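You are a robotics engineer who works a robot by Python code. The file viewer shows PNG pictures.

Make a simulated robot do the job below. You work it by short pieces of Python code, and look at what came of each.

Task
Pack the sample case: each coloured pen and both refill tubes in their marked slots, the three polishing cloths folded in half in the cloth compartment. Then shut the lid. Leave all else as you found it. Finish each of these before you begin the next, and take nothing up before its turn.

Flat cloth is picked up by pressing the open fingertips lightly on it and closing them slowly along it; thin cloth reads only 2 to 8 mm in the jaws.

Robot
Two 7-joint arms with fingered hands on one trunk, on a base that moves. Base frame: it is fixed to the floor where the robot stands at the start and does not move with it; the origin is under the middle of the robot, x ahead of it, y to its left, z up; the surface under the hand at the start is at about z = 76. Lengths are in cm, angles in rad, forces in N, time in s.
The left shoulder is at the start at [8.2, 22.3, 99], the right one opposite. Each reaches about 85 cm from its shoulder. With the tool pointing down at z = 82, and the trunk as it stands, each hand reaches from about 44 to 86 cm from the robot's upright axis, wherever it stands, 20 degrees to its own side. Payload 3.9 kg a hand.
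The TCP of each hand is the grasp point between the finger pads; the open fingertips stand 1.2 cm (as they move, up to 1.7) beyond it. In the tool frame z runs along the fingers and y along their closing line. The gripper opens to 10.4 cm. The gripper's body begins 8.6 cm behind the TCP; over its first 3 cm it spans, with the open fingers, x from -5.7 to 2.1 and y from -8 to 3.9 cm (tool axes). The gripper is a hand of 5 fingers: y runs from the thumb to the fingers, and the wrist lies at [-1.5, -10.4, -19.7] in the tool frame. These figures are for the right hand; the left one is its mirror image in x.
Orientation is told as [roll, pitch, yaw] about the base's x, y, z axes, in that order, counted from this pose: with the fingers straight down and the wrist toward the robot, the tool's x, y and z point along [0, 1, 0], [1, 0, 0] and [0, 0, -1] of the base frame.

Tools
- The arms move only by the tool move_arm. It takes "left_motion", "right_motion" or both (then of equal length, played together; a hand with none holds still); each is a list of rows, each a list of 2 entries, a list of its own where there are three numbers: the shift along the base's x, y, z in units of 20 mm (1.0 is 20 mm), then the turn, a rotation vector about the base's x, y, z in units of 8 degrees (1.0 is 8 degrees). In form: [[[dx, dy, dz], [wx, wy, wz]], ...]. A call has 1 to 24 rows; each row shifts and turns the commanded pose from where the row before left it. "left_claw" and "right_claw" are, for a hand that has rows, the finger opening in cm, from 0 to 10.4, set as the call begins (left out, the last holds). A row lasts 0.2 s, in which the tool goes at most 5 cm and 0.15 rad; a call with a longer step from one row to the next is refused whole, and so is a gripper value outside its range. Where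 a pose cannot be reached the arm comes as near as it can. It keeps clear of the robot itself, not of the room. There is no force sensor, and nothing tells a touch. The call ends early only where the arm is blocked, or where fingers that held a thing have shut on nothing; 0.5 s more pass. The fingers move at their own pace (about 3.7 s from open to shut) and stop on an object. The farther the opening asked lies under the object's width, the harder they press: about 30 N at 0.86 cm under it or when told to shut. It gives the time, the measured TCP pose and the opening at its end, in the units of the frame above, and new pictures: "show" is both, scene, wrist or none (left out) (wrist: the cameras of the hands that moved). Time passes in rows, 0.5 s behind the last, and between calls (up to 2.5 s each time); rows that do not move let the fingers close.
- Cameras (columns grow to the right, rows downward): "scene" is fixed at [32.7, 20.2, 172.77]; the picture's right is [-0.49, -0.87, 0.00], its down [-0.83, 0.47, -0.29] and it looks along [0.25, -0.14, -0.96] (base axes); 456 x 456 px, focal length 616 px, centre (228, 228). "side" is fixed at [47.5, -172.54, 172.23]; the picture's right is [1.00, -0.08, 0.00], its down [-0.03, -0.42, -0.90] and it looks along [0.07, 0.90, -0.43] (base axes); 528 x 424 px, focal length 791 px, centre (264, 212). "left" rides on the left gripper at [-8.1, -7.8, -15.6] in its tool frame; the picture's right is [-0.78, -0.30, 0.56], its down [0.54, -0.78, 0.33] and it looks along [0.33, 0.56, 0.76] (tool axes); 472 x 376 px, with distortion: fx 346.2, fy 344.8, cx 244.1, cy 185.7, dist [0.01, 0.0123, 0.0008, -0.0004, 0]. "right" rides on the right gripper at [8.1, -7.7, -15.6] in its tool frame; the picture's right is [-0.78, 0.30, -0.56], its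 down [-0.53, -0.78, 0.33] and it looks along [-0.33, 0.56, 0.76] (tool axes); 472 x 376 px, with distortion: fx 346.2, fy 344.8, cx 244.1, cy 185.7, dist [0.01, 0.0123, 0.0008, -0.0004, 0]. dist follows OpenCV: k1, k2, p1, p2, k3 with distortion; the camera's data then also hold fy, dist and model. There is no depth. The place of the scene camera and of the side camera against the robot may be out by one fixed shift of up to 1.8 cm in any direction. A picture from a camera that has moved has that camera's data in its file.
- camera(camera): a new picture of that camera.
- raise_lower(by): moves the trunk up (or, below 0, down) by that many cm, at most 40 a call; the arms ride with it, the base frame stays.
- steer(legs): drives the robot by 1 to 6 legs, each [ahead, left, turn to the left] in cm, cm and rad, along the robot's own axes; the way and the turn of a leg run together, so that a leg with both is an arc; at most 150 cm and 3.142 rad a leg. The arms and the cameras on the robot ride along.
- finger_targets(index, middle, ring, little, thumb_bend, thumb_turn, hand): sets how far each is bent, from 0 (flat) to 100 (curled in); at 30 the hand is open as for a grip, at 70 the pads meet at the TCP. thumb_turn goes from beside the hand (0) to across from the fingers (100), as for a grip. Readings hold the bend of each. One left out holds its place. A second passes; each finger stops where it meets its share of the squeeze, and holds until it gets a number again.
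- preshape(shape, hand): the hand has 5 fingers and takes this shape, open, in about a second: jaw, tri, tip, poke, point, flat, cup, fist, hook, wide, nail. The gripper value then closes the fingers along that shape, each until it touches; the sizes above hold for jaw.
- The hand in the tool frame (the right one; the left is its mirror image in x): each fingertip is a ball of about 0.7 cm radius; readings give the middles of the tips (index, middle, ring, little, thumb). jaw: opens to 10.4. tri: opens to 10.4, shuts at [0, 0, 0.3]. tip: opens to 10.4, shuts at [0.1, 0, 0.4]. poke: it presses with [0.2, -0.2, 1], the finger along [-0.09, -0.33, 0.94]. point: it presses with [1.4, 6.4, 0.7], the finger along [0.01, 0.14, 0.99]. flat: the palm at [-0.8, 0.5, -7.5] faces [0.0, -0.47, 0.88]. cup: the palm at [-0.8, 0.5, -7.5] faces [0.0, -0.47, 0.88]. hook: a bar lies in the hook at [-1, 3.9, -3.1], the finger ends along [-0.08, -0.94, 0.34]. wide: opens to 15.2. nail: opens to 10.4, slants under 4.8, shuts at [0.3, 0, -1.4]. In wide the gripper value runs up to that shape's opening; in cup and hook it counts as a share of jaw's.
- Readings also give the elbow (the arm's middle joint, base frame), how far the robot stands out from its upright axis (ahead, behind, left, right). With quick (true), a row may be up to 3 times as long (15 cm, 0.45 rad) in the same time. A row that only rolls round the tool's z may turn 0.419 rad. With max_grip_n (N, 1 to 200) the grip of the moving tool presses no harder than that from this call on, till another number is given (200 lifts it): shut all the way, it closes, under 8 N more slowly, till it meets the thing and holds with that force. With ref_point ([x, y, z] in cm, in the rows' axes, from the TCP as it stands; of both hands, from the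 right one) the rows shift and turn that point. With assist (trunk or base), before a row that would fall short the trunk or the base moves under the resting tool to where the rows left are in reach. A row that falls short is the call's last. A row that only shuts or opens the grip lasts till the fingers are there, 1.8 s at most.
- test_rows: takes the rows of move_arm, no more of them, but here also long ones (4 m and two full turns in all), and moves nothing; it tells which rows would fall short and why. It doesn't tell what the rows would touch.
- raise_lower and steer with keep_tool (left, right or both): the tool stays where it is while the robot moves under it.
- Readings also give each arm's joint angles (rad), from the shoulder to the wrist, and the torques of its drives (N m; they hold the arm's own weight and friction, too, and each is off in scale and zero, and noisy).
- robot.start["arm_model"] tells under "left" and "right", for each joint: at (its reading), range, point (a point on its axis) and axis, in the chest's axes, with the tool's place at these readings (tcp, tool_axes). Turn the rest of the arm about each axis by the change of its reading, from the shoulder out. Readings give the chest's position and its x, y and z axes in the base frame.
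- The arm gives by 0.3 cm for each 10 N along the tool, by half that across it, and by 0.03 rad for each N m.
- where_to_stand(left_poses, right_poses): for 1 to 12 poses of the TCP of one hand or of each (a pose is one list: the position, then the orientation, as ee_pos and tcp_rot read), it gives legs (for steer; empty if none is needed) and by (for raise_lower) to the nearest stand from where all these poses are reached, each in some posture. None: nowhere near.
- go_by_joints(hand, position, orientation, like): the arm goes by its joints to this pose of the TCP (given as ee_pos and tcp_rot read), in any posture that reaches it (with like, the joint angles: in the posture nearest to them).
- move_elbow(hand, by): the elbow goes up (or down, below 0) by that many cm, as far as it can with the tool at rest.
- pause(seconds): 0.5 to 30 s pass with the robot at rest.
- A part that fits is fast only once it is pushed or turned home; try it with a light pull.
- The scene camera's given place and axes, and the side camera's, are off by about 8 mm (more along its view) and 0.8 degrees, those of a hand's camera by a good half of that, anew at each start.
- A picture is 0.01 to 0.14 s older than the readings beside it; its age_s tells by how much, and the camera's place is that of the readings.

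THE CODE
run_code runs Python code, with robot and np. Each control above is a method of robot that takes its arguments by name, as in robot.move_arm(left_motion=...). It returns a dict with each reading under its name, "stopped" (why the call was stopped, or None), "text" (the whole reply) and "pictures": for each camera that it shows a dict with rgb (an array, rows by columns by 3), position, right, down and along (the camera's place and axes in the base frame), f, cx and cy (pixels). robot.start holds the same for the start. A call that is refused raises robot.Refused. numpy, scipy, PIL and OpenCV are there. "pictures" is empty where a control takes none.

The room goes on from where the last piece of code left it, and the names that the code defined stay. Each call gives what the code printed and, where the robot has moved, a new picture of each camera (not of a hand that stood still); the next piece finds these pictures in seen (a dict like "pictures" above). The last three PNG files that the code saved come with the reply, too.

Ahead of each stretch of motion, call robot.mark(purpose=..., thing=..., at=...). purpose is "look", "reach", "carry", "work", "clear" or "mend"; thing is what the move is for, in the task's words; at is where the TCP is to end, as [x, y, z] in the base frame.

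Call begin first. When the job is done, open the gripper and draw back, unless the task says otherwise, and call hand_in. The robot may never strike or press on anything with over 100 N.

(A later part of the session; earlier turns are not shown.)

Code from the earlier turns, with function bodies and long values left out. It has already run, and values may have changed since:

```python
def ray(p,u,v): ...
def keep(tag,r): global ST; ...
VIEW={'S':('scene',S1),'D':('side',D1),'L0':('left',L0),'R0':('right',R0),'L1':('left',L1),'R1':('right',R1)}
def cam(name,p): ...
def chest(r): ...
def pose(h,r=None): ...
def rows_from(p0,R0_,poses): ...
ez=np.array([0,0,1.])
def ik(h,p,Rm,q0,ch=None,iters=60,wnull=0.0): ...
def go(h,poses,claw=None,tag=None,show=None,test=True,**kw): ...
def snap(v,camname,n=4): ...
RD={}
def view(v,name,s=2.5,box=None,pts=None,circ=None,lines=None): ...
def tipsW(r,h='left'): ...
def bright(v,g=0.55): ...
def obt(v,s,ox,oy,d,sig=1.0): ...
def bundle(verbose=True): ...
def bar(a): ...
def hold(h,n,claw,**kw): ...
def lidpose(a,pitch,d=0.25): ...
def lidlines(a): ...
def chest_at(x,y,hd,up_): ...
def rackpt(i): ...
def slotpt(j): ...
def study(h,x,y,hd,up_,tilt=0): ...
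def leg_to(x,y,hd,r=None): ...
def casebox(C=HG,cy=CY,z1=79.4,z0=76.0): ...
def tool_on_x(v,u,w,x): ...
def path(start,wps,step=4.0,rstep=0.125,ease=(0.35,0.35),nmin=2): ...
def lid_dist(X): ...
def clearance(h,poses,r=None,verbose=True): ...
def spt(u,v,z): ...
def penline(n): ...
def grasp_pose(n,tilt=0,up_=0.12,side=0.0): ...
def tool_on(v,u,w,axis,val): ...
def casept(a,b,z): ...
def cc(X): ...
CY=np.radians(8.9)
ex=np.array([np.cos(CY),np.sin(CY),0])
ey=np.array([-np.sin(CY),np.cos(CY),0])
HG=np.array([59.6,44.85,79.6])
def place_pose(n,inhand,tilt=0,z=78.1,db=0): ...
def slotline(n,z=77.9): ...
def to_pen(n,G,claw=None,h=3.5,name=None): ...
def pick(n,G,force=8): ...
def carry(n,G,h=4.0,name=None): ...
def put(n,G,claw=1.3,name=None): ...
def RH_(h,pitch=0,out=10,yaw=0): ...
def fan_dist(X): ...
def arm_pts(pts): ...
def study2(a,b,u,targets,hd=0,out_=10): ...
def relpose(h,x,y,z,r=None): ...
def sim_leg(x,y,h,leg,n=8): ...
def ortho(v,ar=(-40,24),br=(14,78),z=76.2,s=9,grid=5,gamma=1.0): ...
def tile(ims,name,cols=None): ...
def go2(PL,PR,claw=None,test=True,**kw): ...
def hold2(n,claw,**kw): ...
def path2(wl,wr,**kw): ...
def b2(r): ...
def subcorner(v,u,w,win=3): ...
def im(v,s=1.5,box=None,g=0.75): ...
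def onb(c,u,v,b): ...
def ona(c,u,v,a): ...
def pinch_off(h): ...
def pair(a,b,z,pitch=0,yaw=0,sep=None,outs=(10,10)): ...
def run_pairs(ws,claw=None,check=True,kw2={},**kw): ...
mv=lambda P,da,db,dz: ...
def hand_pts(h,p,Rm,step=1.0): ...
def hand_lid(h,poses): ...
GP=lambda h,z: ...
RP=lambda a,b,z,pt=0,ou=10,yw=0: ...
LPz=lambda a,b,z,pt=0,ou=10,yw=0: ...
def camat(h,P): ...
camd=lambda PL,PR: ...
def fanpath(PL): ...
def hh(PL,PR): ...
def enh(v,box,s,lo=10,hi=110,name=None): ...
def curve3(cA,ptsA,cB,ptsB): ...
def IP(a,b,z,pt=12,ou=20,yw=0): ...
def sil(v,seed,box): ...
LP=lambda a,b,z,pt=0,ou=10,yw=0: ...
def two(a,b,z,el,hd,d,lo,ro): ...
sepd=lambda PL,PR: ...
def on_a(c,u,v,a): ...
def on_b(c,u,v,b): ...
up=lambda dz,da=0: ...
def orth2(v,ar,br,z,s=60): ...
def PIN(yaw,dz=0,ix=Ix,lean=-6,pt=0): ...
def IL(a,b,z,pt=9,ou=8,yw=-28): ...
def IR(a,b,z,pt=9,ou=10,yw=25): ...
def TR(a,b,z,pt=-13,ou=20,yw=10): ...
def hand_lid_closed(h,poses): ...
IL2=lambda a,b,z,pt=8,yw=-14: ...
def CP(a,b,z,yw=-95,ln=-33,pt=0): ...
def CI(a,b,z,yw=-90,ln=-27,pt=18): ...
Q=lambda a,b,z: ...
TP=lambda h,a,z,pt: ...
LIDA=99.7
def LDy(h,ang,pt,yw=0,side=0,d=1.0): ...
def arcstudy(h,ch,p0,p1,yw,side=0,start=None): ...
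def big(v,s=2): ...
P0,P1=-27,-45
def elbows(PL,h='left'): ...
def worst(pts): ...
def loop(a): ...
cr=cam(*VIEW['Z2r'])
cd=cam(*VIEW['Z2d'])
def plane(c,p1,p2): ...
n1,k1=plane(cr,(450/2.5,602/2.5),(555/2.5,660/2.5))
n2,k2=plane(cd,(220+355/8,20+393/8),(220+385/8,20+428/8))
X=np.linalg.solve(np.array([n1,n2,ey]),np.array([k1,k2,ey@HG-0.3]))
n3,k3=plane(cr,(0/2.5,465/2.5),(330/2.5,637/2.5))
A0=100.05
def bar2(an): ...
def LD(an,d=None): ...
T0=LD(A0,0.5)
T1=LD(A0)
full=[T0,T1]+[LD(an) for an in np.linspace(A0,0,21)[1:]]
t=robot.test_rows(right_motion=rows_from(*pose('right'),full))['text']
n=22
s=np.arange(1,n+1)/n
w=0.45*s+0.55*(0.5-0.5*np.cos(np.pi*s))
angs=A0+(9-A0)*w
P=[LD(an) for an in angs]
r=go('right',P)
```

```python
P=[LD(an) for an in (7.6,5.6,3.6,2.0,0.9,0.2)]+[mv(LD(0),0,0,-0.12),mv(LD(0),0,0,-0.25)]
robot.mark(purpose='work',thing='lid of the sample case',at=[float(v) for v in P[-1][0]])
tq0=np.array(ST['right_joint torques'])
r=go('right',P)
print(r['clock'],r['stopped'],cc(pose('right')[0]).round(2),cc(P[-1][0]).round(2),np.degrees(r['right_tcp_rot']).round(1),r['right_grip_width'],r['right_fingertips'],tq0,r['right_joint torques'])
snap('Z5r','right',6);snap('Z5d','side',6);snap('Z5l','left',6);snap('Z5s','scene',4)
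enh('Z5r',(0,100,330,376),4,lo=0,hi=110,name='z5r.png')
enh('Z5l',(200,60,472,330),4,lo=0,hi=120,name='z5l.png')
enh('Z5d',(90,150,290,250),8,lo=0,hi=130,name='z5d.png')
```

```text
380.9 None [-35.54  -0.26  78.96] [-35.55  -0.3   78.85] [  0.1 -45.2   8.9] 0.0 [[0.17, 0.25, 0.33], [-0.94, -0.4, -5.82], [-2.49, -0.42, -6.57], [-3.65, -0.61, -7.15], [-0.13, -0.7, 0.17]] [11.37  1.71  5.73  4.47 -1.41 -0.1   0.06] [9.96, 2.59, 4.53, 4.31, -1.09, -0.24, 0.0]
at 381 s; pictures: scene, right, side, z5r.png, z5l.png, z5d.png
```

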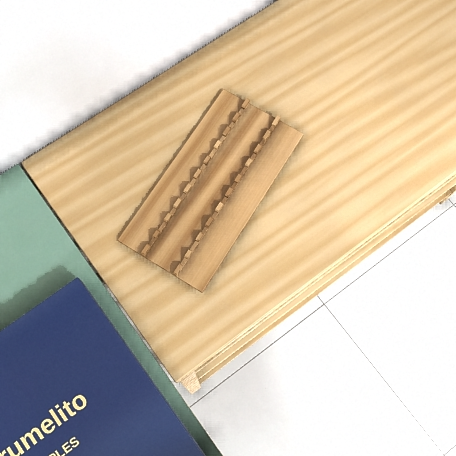

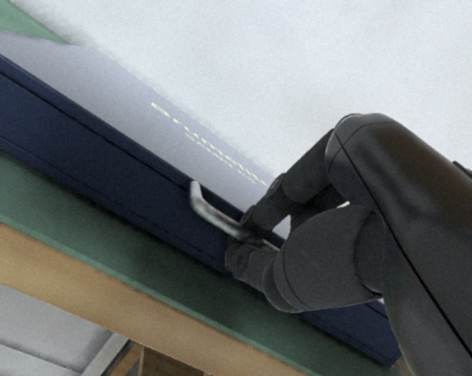

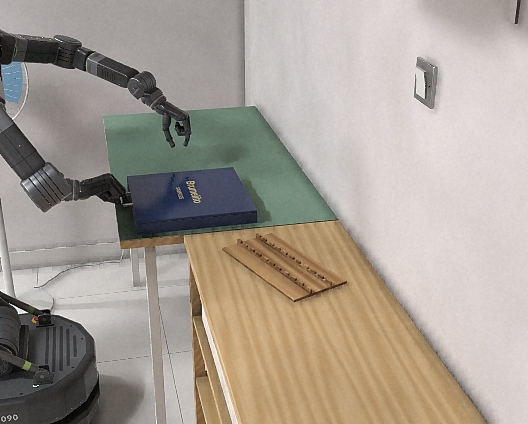

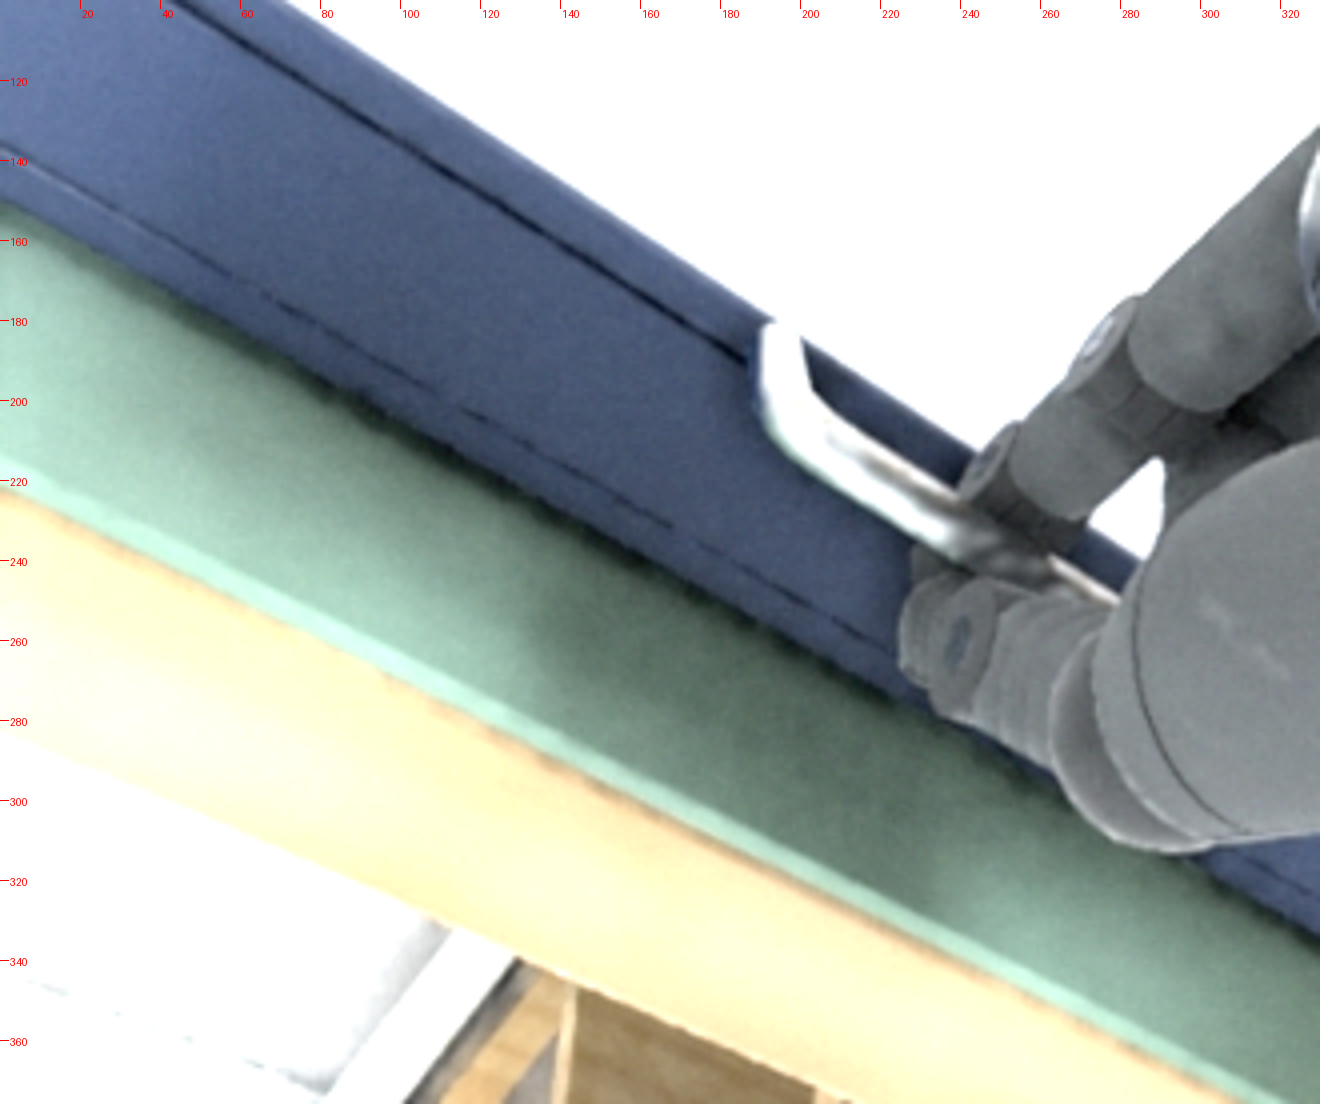

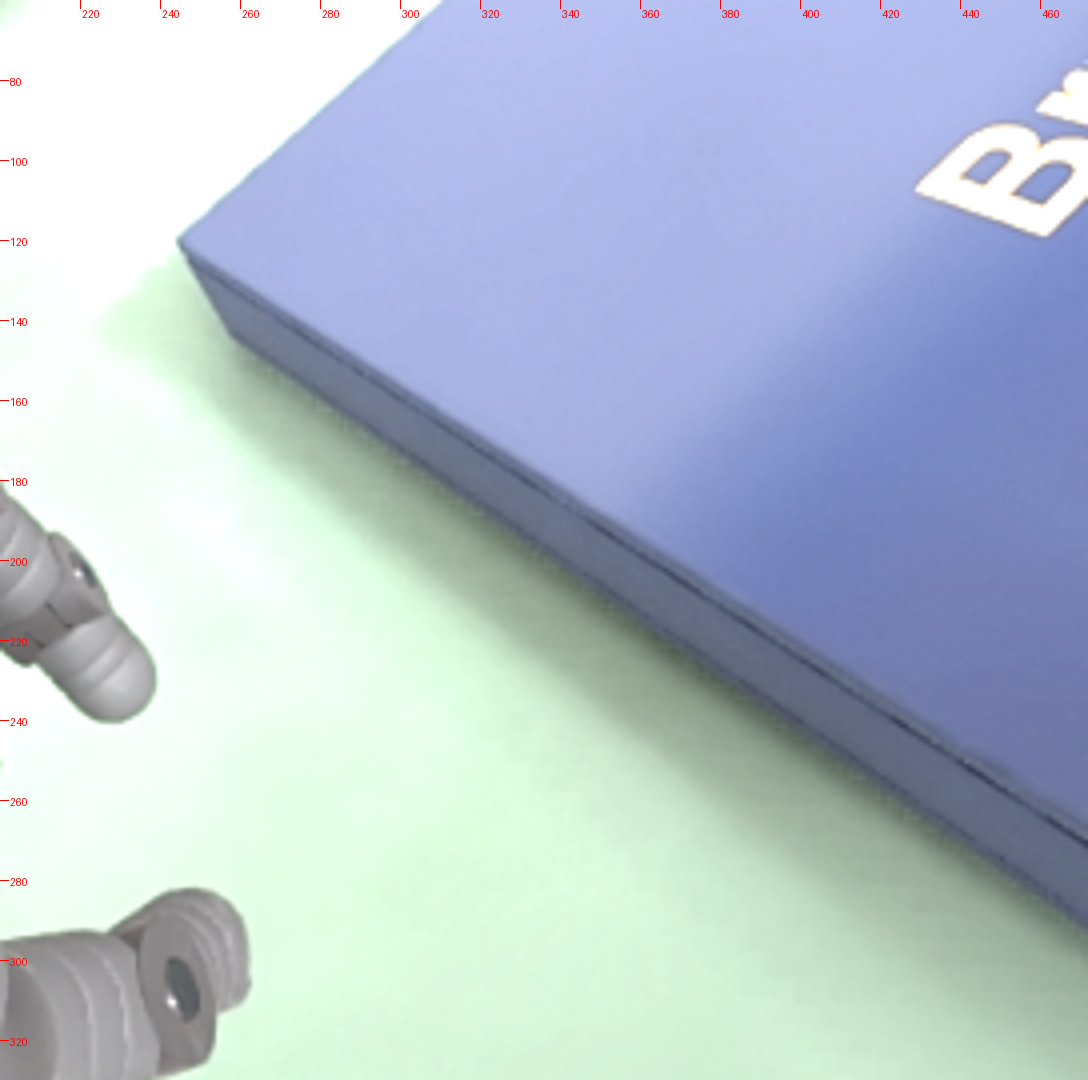

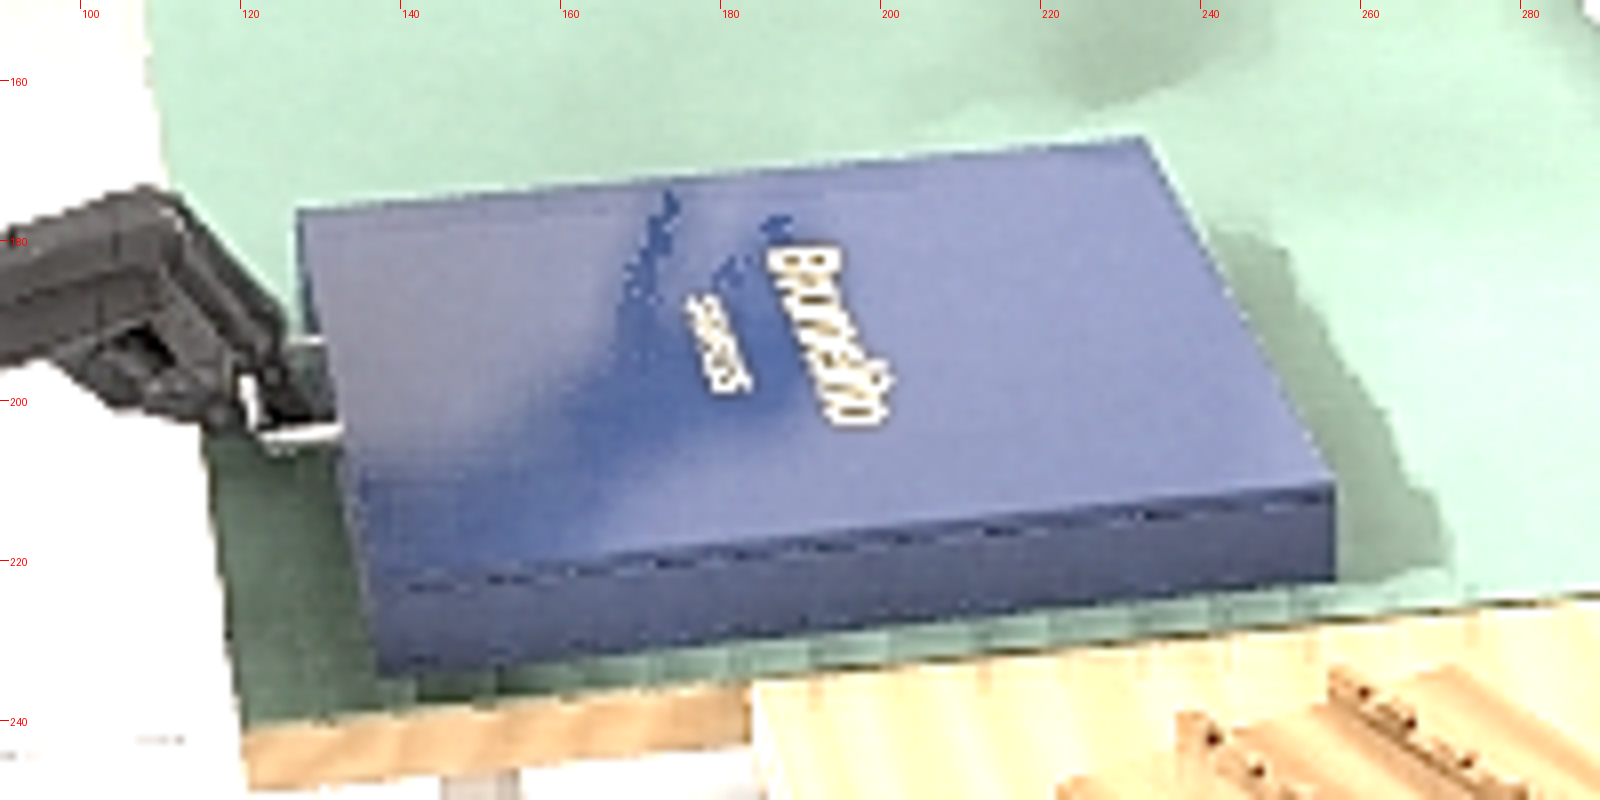

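```python
p0,R0=pose('right'); z=R0[:,2]
P=[(p0,R0),(p0-0.1*z+[0,0,0.05],R0),(p0-0.45*z+[0,0,0.1],R0),(p0-1.3*z+[0,0,0.1],R0),(p0-2.6*z+[0,0,0.1],R0),(p0-4.0*z+[0,0,0.2],R0)]
for tgt in [(-40,-6,90,-35),(-40,-8,92,-30),(-41,-5,88,-40),(-39,-10,93,-25)]:
    E=(casept(*tgt[:3]),RH_('right',tgt[3],0,0))
    Q=path(P[-1],[E],step=3,ease=(0.55,0.35))
    print(tgt,len(Q),robot.test_rows(right_motion=rows_from(p0,R0,P+Q))['text'].split('\n')[0][:200])
```

```text
(-40, -6, 90, -35) 5 right hand would fall short: row 11 (row 11: joint 4 at its end (1 is at the shoulder); short by 0.4 cm and 0.0 rad; the last pose is in reach with the trunk moved by 5.0 cm; with assist the robot loo
(-40, -8, 92, -30) 6 right hand would fall short: row 11, 12 (row 11: joint 4 at its end (1 is at the shoulder); short by 1.9 cm and 0.035 rad; the last pose is in reach with the trunk moved by 5.0 cm; with assist the rob
(-41, -5, 88, -40) 4 every row is in reach
(-39, -10, 93, -25) 6 right hand would fall short: row 10, 11, 12 (row 10: joint 4 at its end (1 is at the shoulder); short by 0.7 cm and 0.017 rad; the last pose is in reach with the trunk moved by 5.0 cm; with assist the
at 381 s; pictures: scene, side
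```

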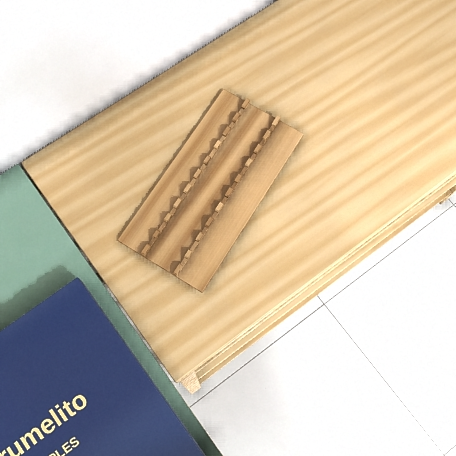

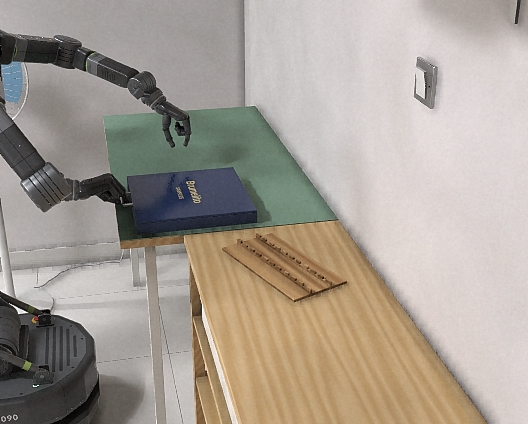

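```python
robot.mark(purpose='clear',thing='lid of the sample case',at=[float(v) for v in P[-1][0]])
r=go('right',P,claw=1.7)
print(r['clock'],r['stopped'],cc(pose('right')[0]).round(2),r['right_grip_width'])
snap('Z6r','right',6);snap('Z6d','side',6);snap('Z6l','left',6)
enh('Z6r',(0,60,330,376),3.5,lo=0,hi=110,name='z6r.png')
tile([enh('Z5l',(330,160,472,310),6,lo=0,hi=120),enh('Z6l',(330,160,472,310),6,lo=0,hi=120)],'z6l.png')
tile([enh('Z5d',(110,160,270,245),6,lo=0,hi=130),enh('Z6d',(110,160,270,245),6,lo=0,hi=130)],'z6d.png')
```

```text
383.4 None [-38.39  -0.23  81.92] 1.71
at 383 s; pictures: scene, right, side, z6r.png, z6l.png, z6d.png
```

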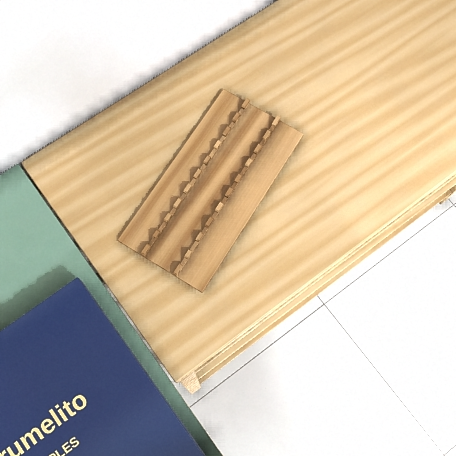

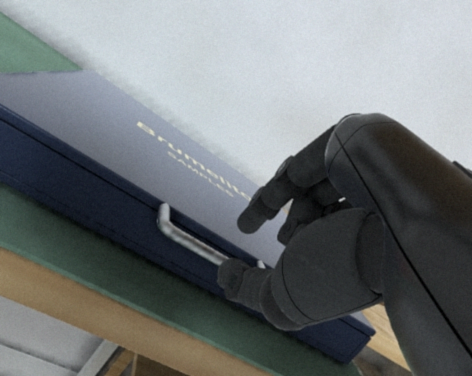

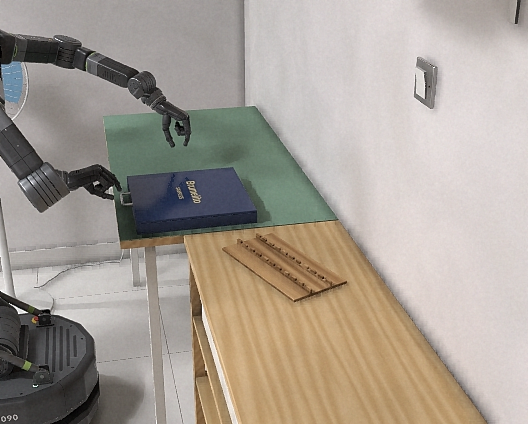

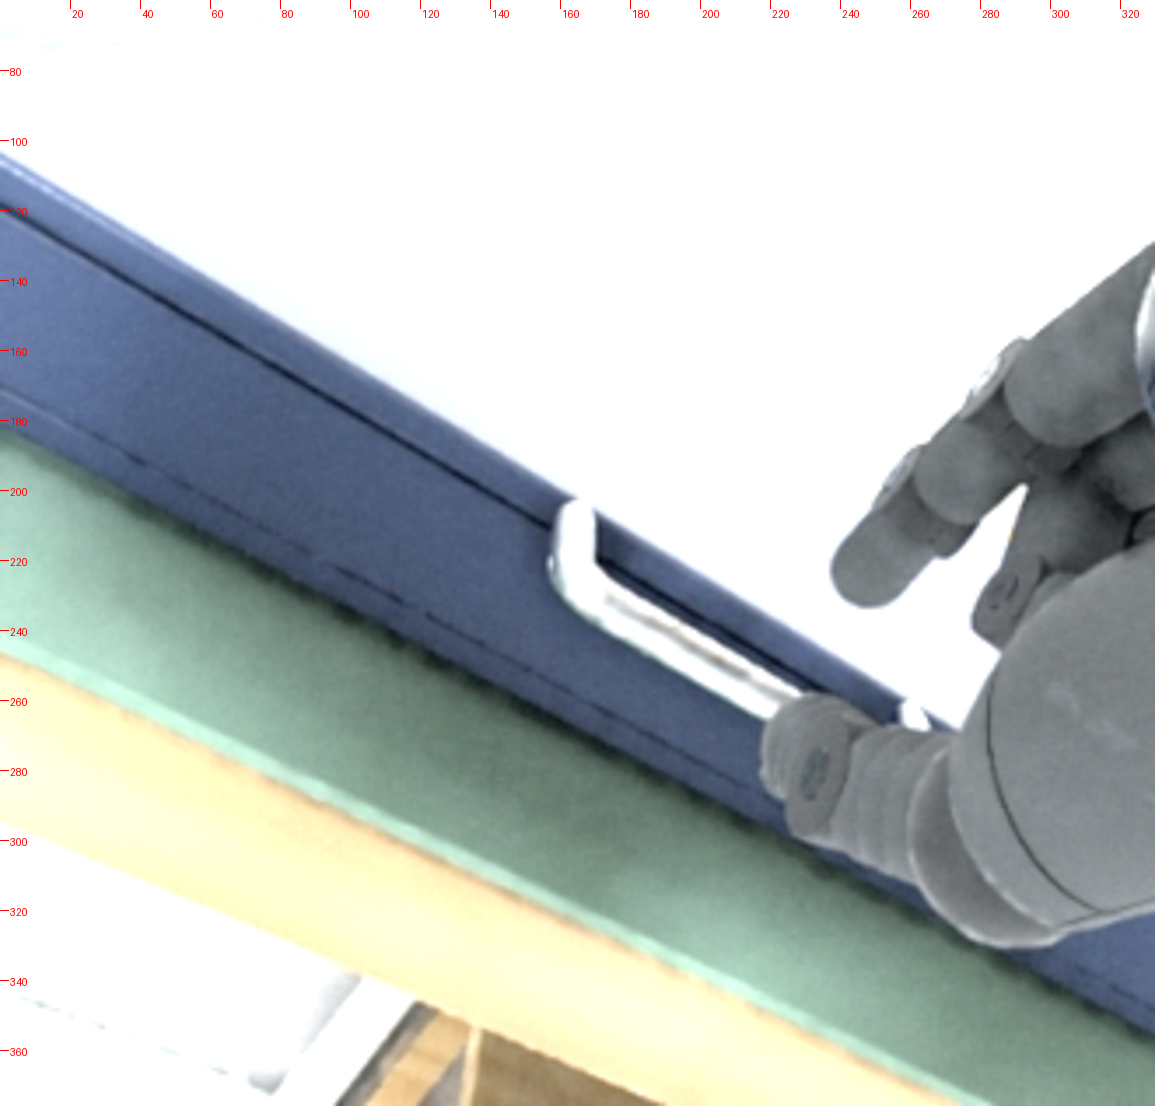

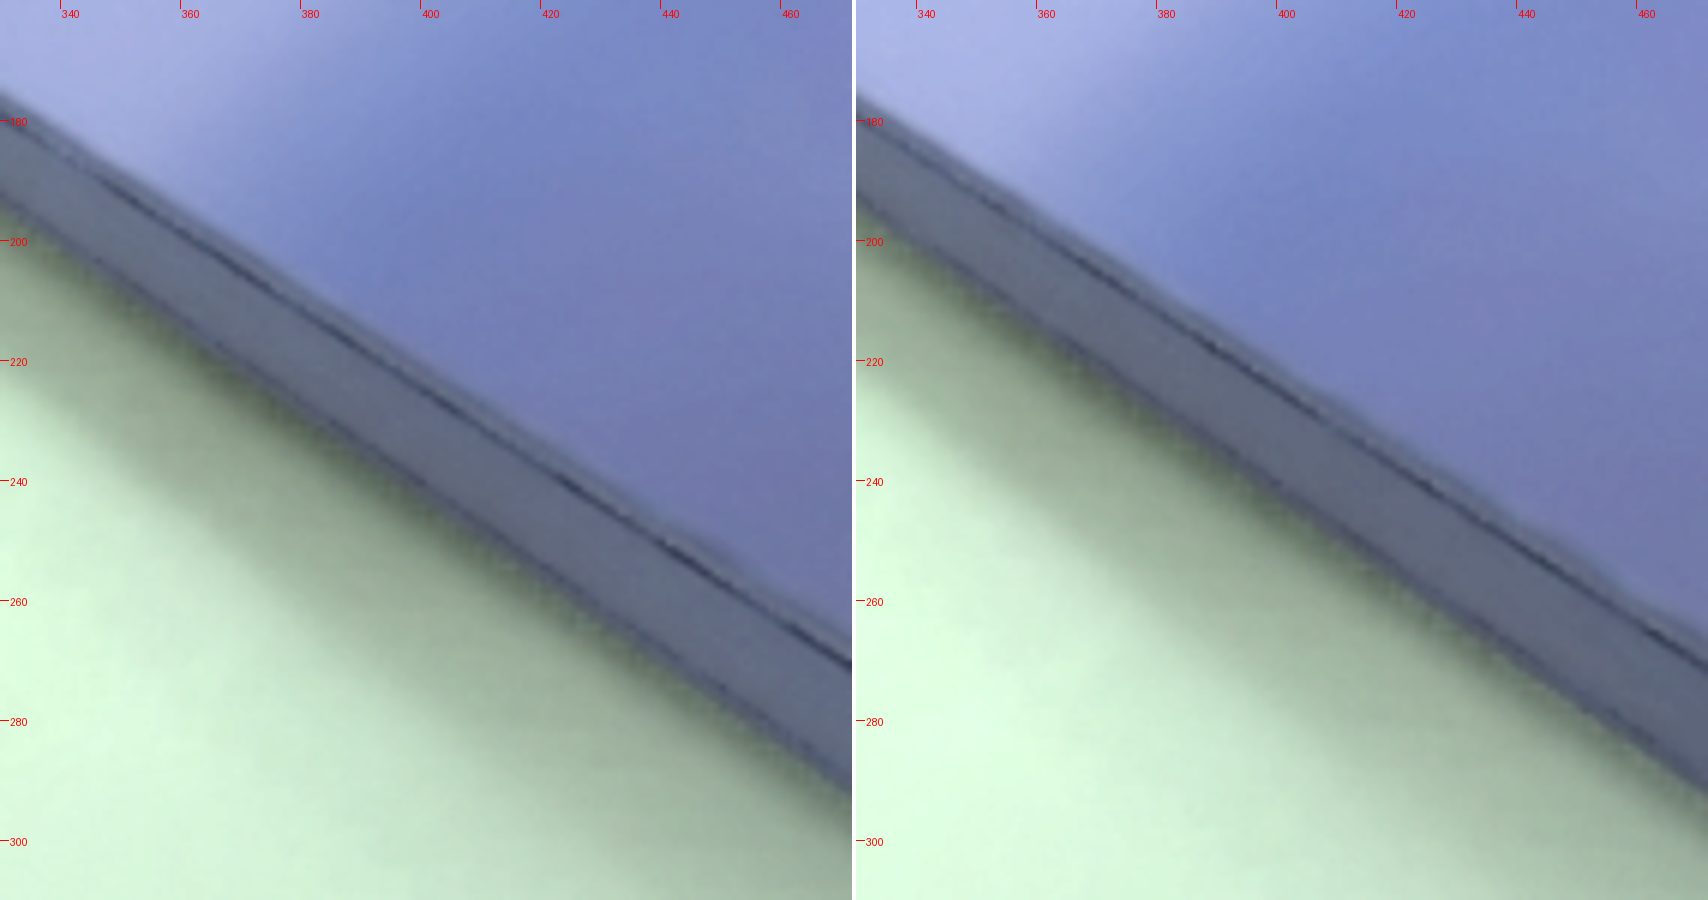

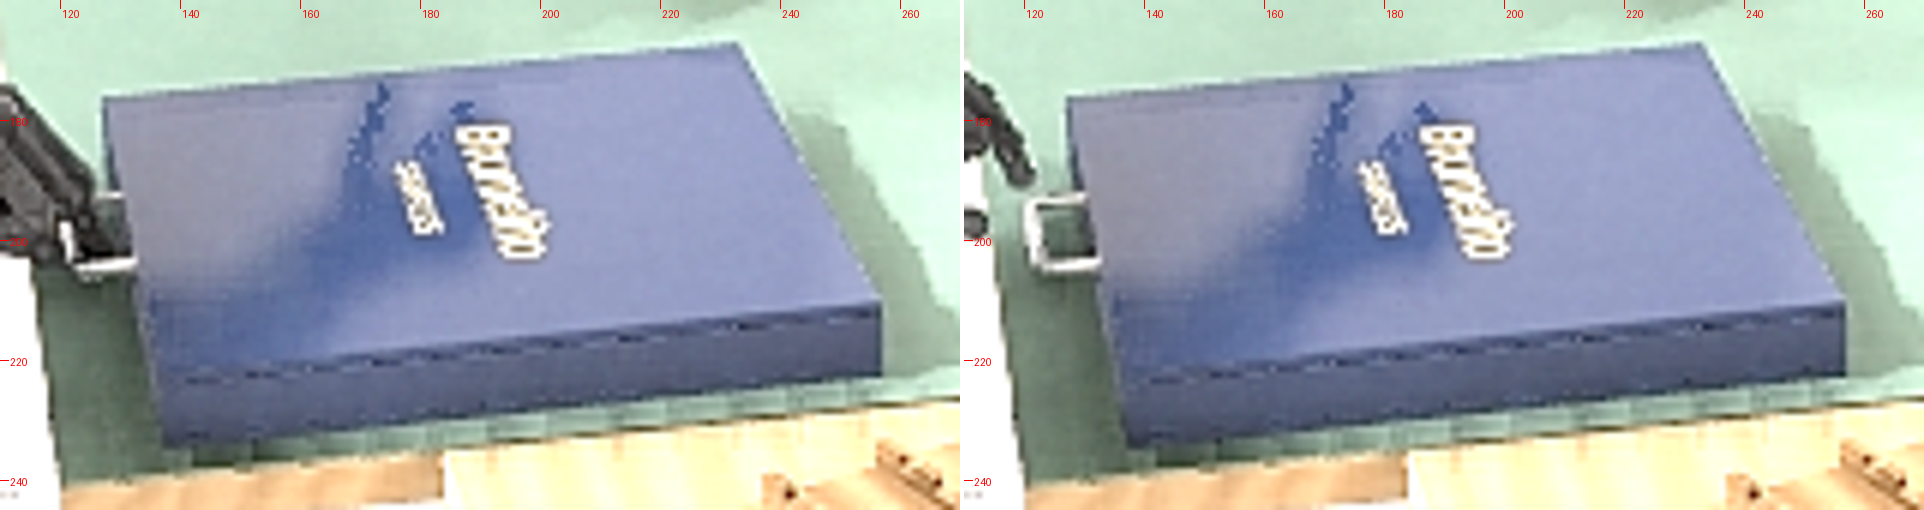

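```python
ER=(casept(-34.5,-5,95),RH_('right',-40,0,0))
wr=[(casept(-38.2,-1.8,87.5),RH_('right',-44,0,0)),ER]
wl=[LPz(-17,27,94,-8,13,-22)]
PL,PR=path2(wl,wr,step=2.2)
print(len(PL),min(hh(PL,PR)),min(fanpath(PL)))
t=robot.test_rows(left_motion=rows_from(*pose('left'),PL),right_motion=rows_from(*pose('right'),PR))['text']; print(t[:250])
if 'every row is in reach' in t:
    robot.mark(purpose='clear',thing='sample case',at=[float(v) for v in ER[0]])
    r=go2(PL,PR,claw=7.0)
    print(r['clock'],r['stopped'],[cc(pose(h)[0]).round(1) for h in ('left','right')],r['left_grip_width'],r['right_grip_width'])
    snap('Z7d','side',5);snap('Z7s','scene',5);snap('Z7l','left',4)
    tile([big('D',1.8),big('Z7d',1.8)],'z7d.png'); tile([big('S',1.9),big('Z7s',1.9)],'z7s.png')
```

```text
8 27.6 10.9
every row is in reach
left fingertips at the last pose, as now bent (base frame): [[40.6, 68.4, 93.9], [38.1, 70.9, 98.3], [38.2, 72.8, 98.7], [38.2, 74.1, 99.1], [36.7, 69.3, 93.4]]
right fingertips at the last pose, as now bent (base frame): [[27.8
385.5 None [array([-17. ,  26.9,  94. ]), array([-34.5,  -5. ,  95. ])] 6.93 6.75
at 386 s; pictures: scene, right, left, side, z7d.png, z7s.png
```

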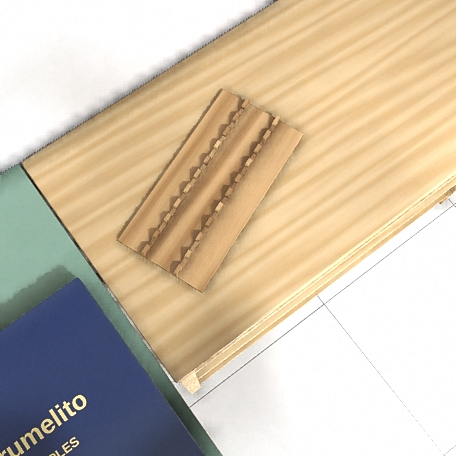

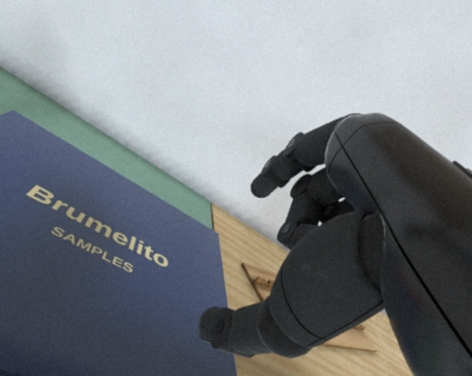

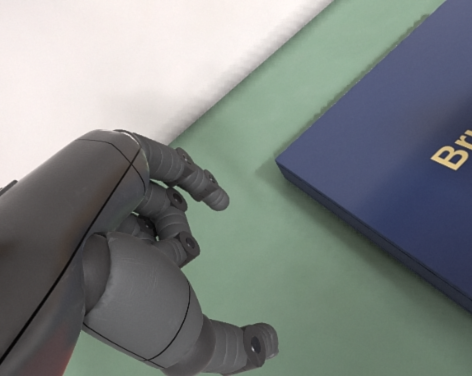

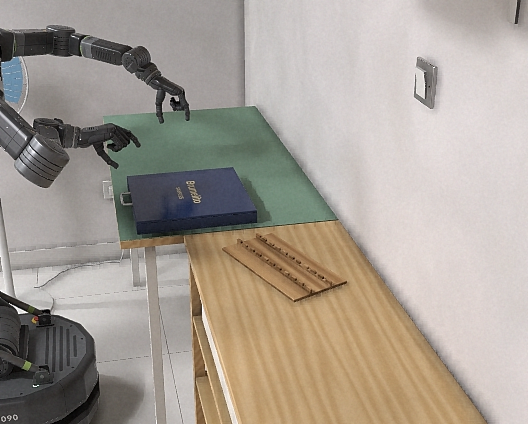

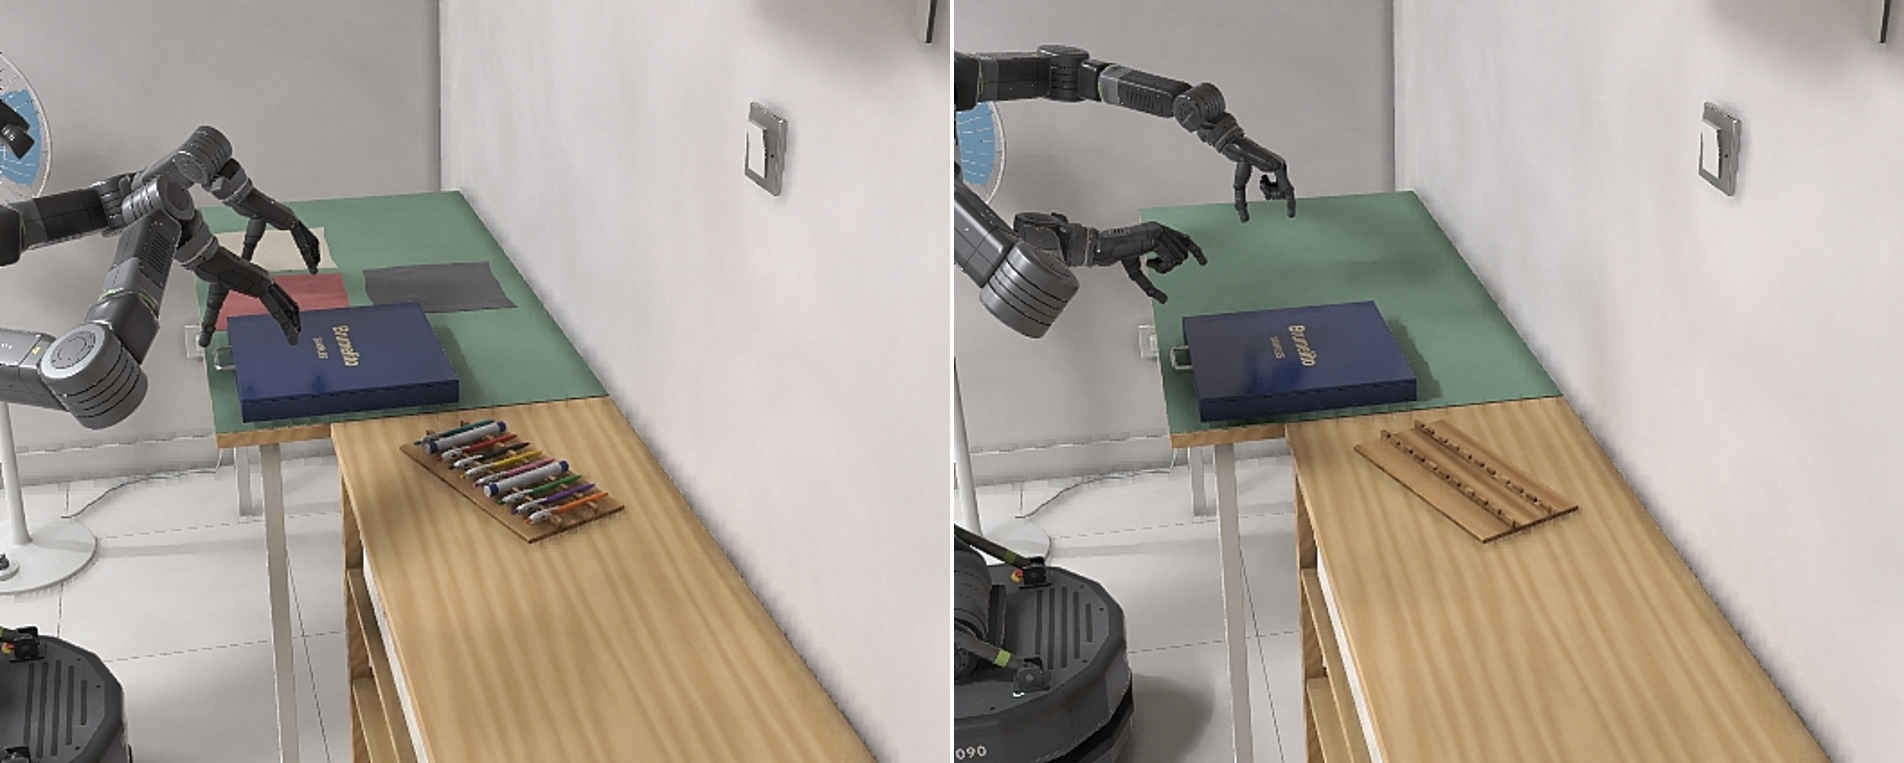

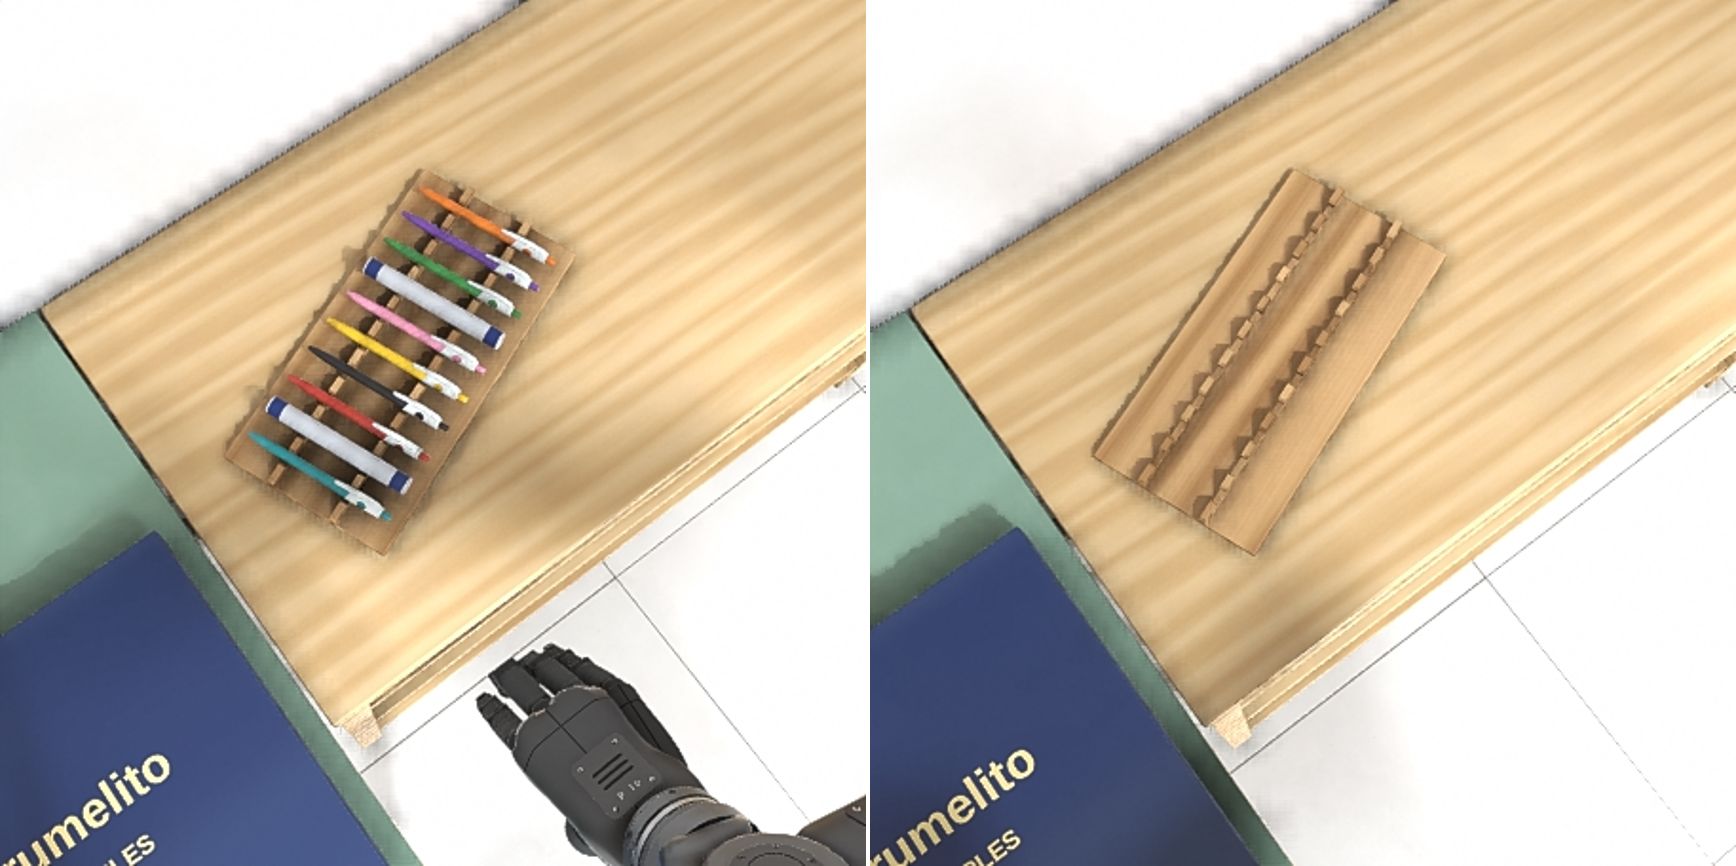

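Request:
hand_in()

```text
Handed in.
```

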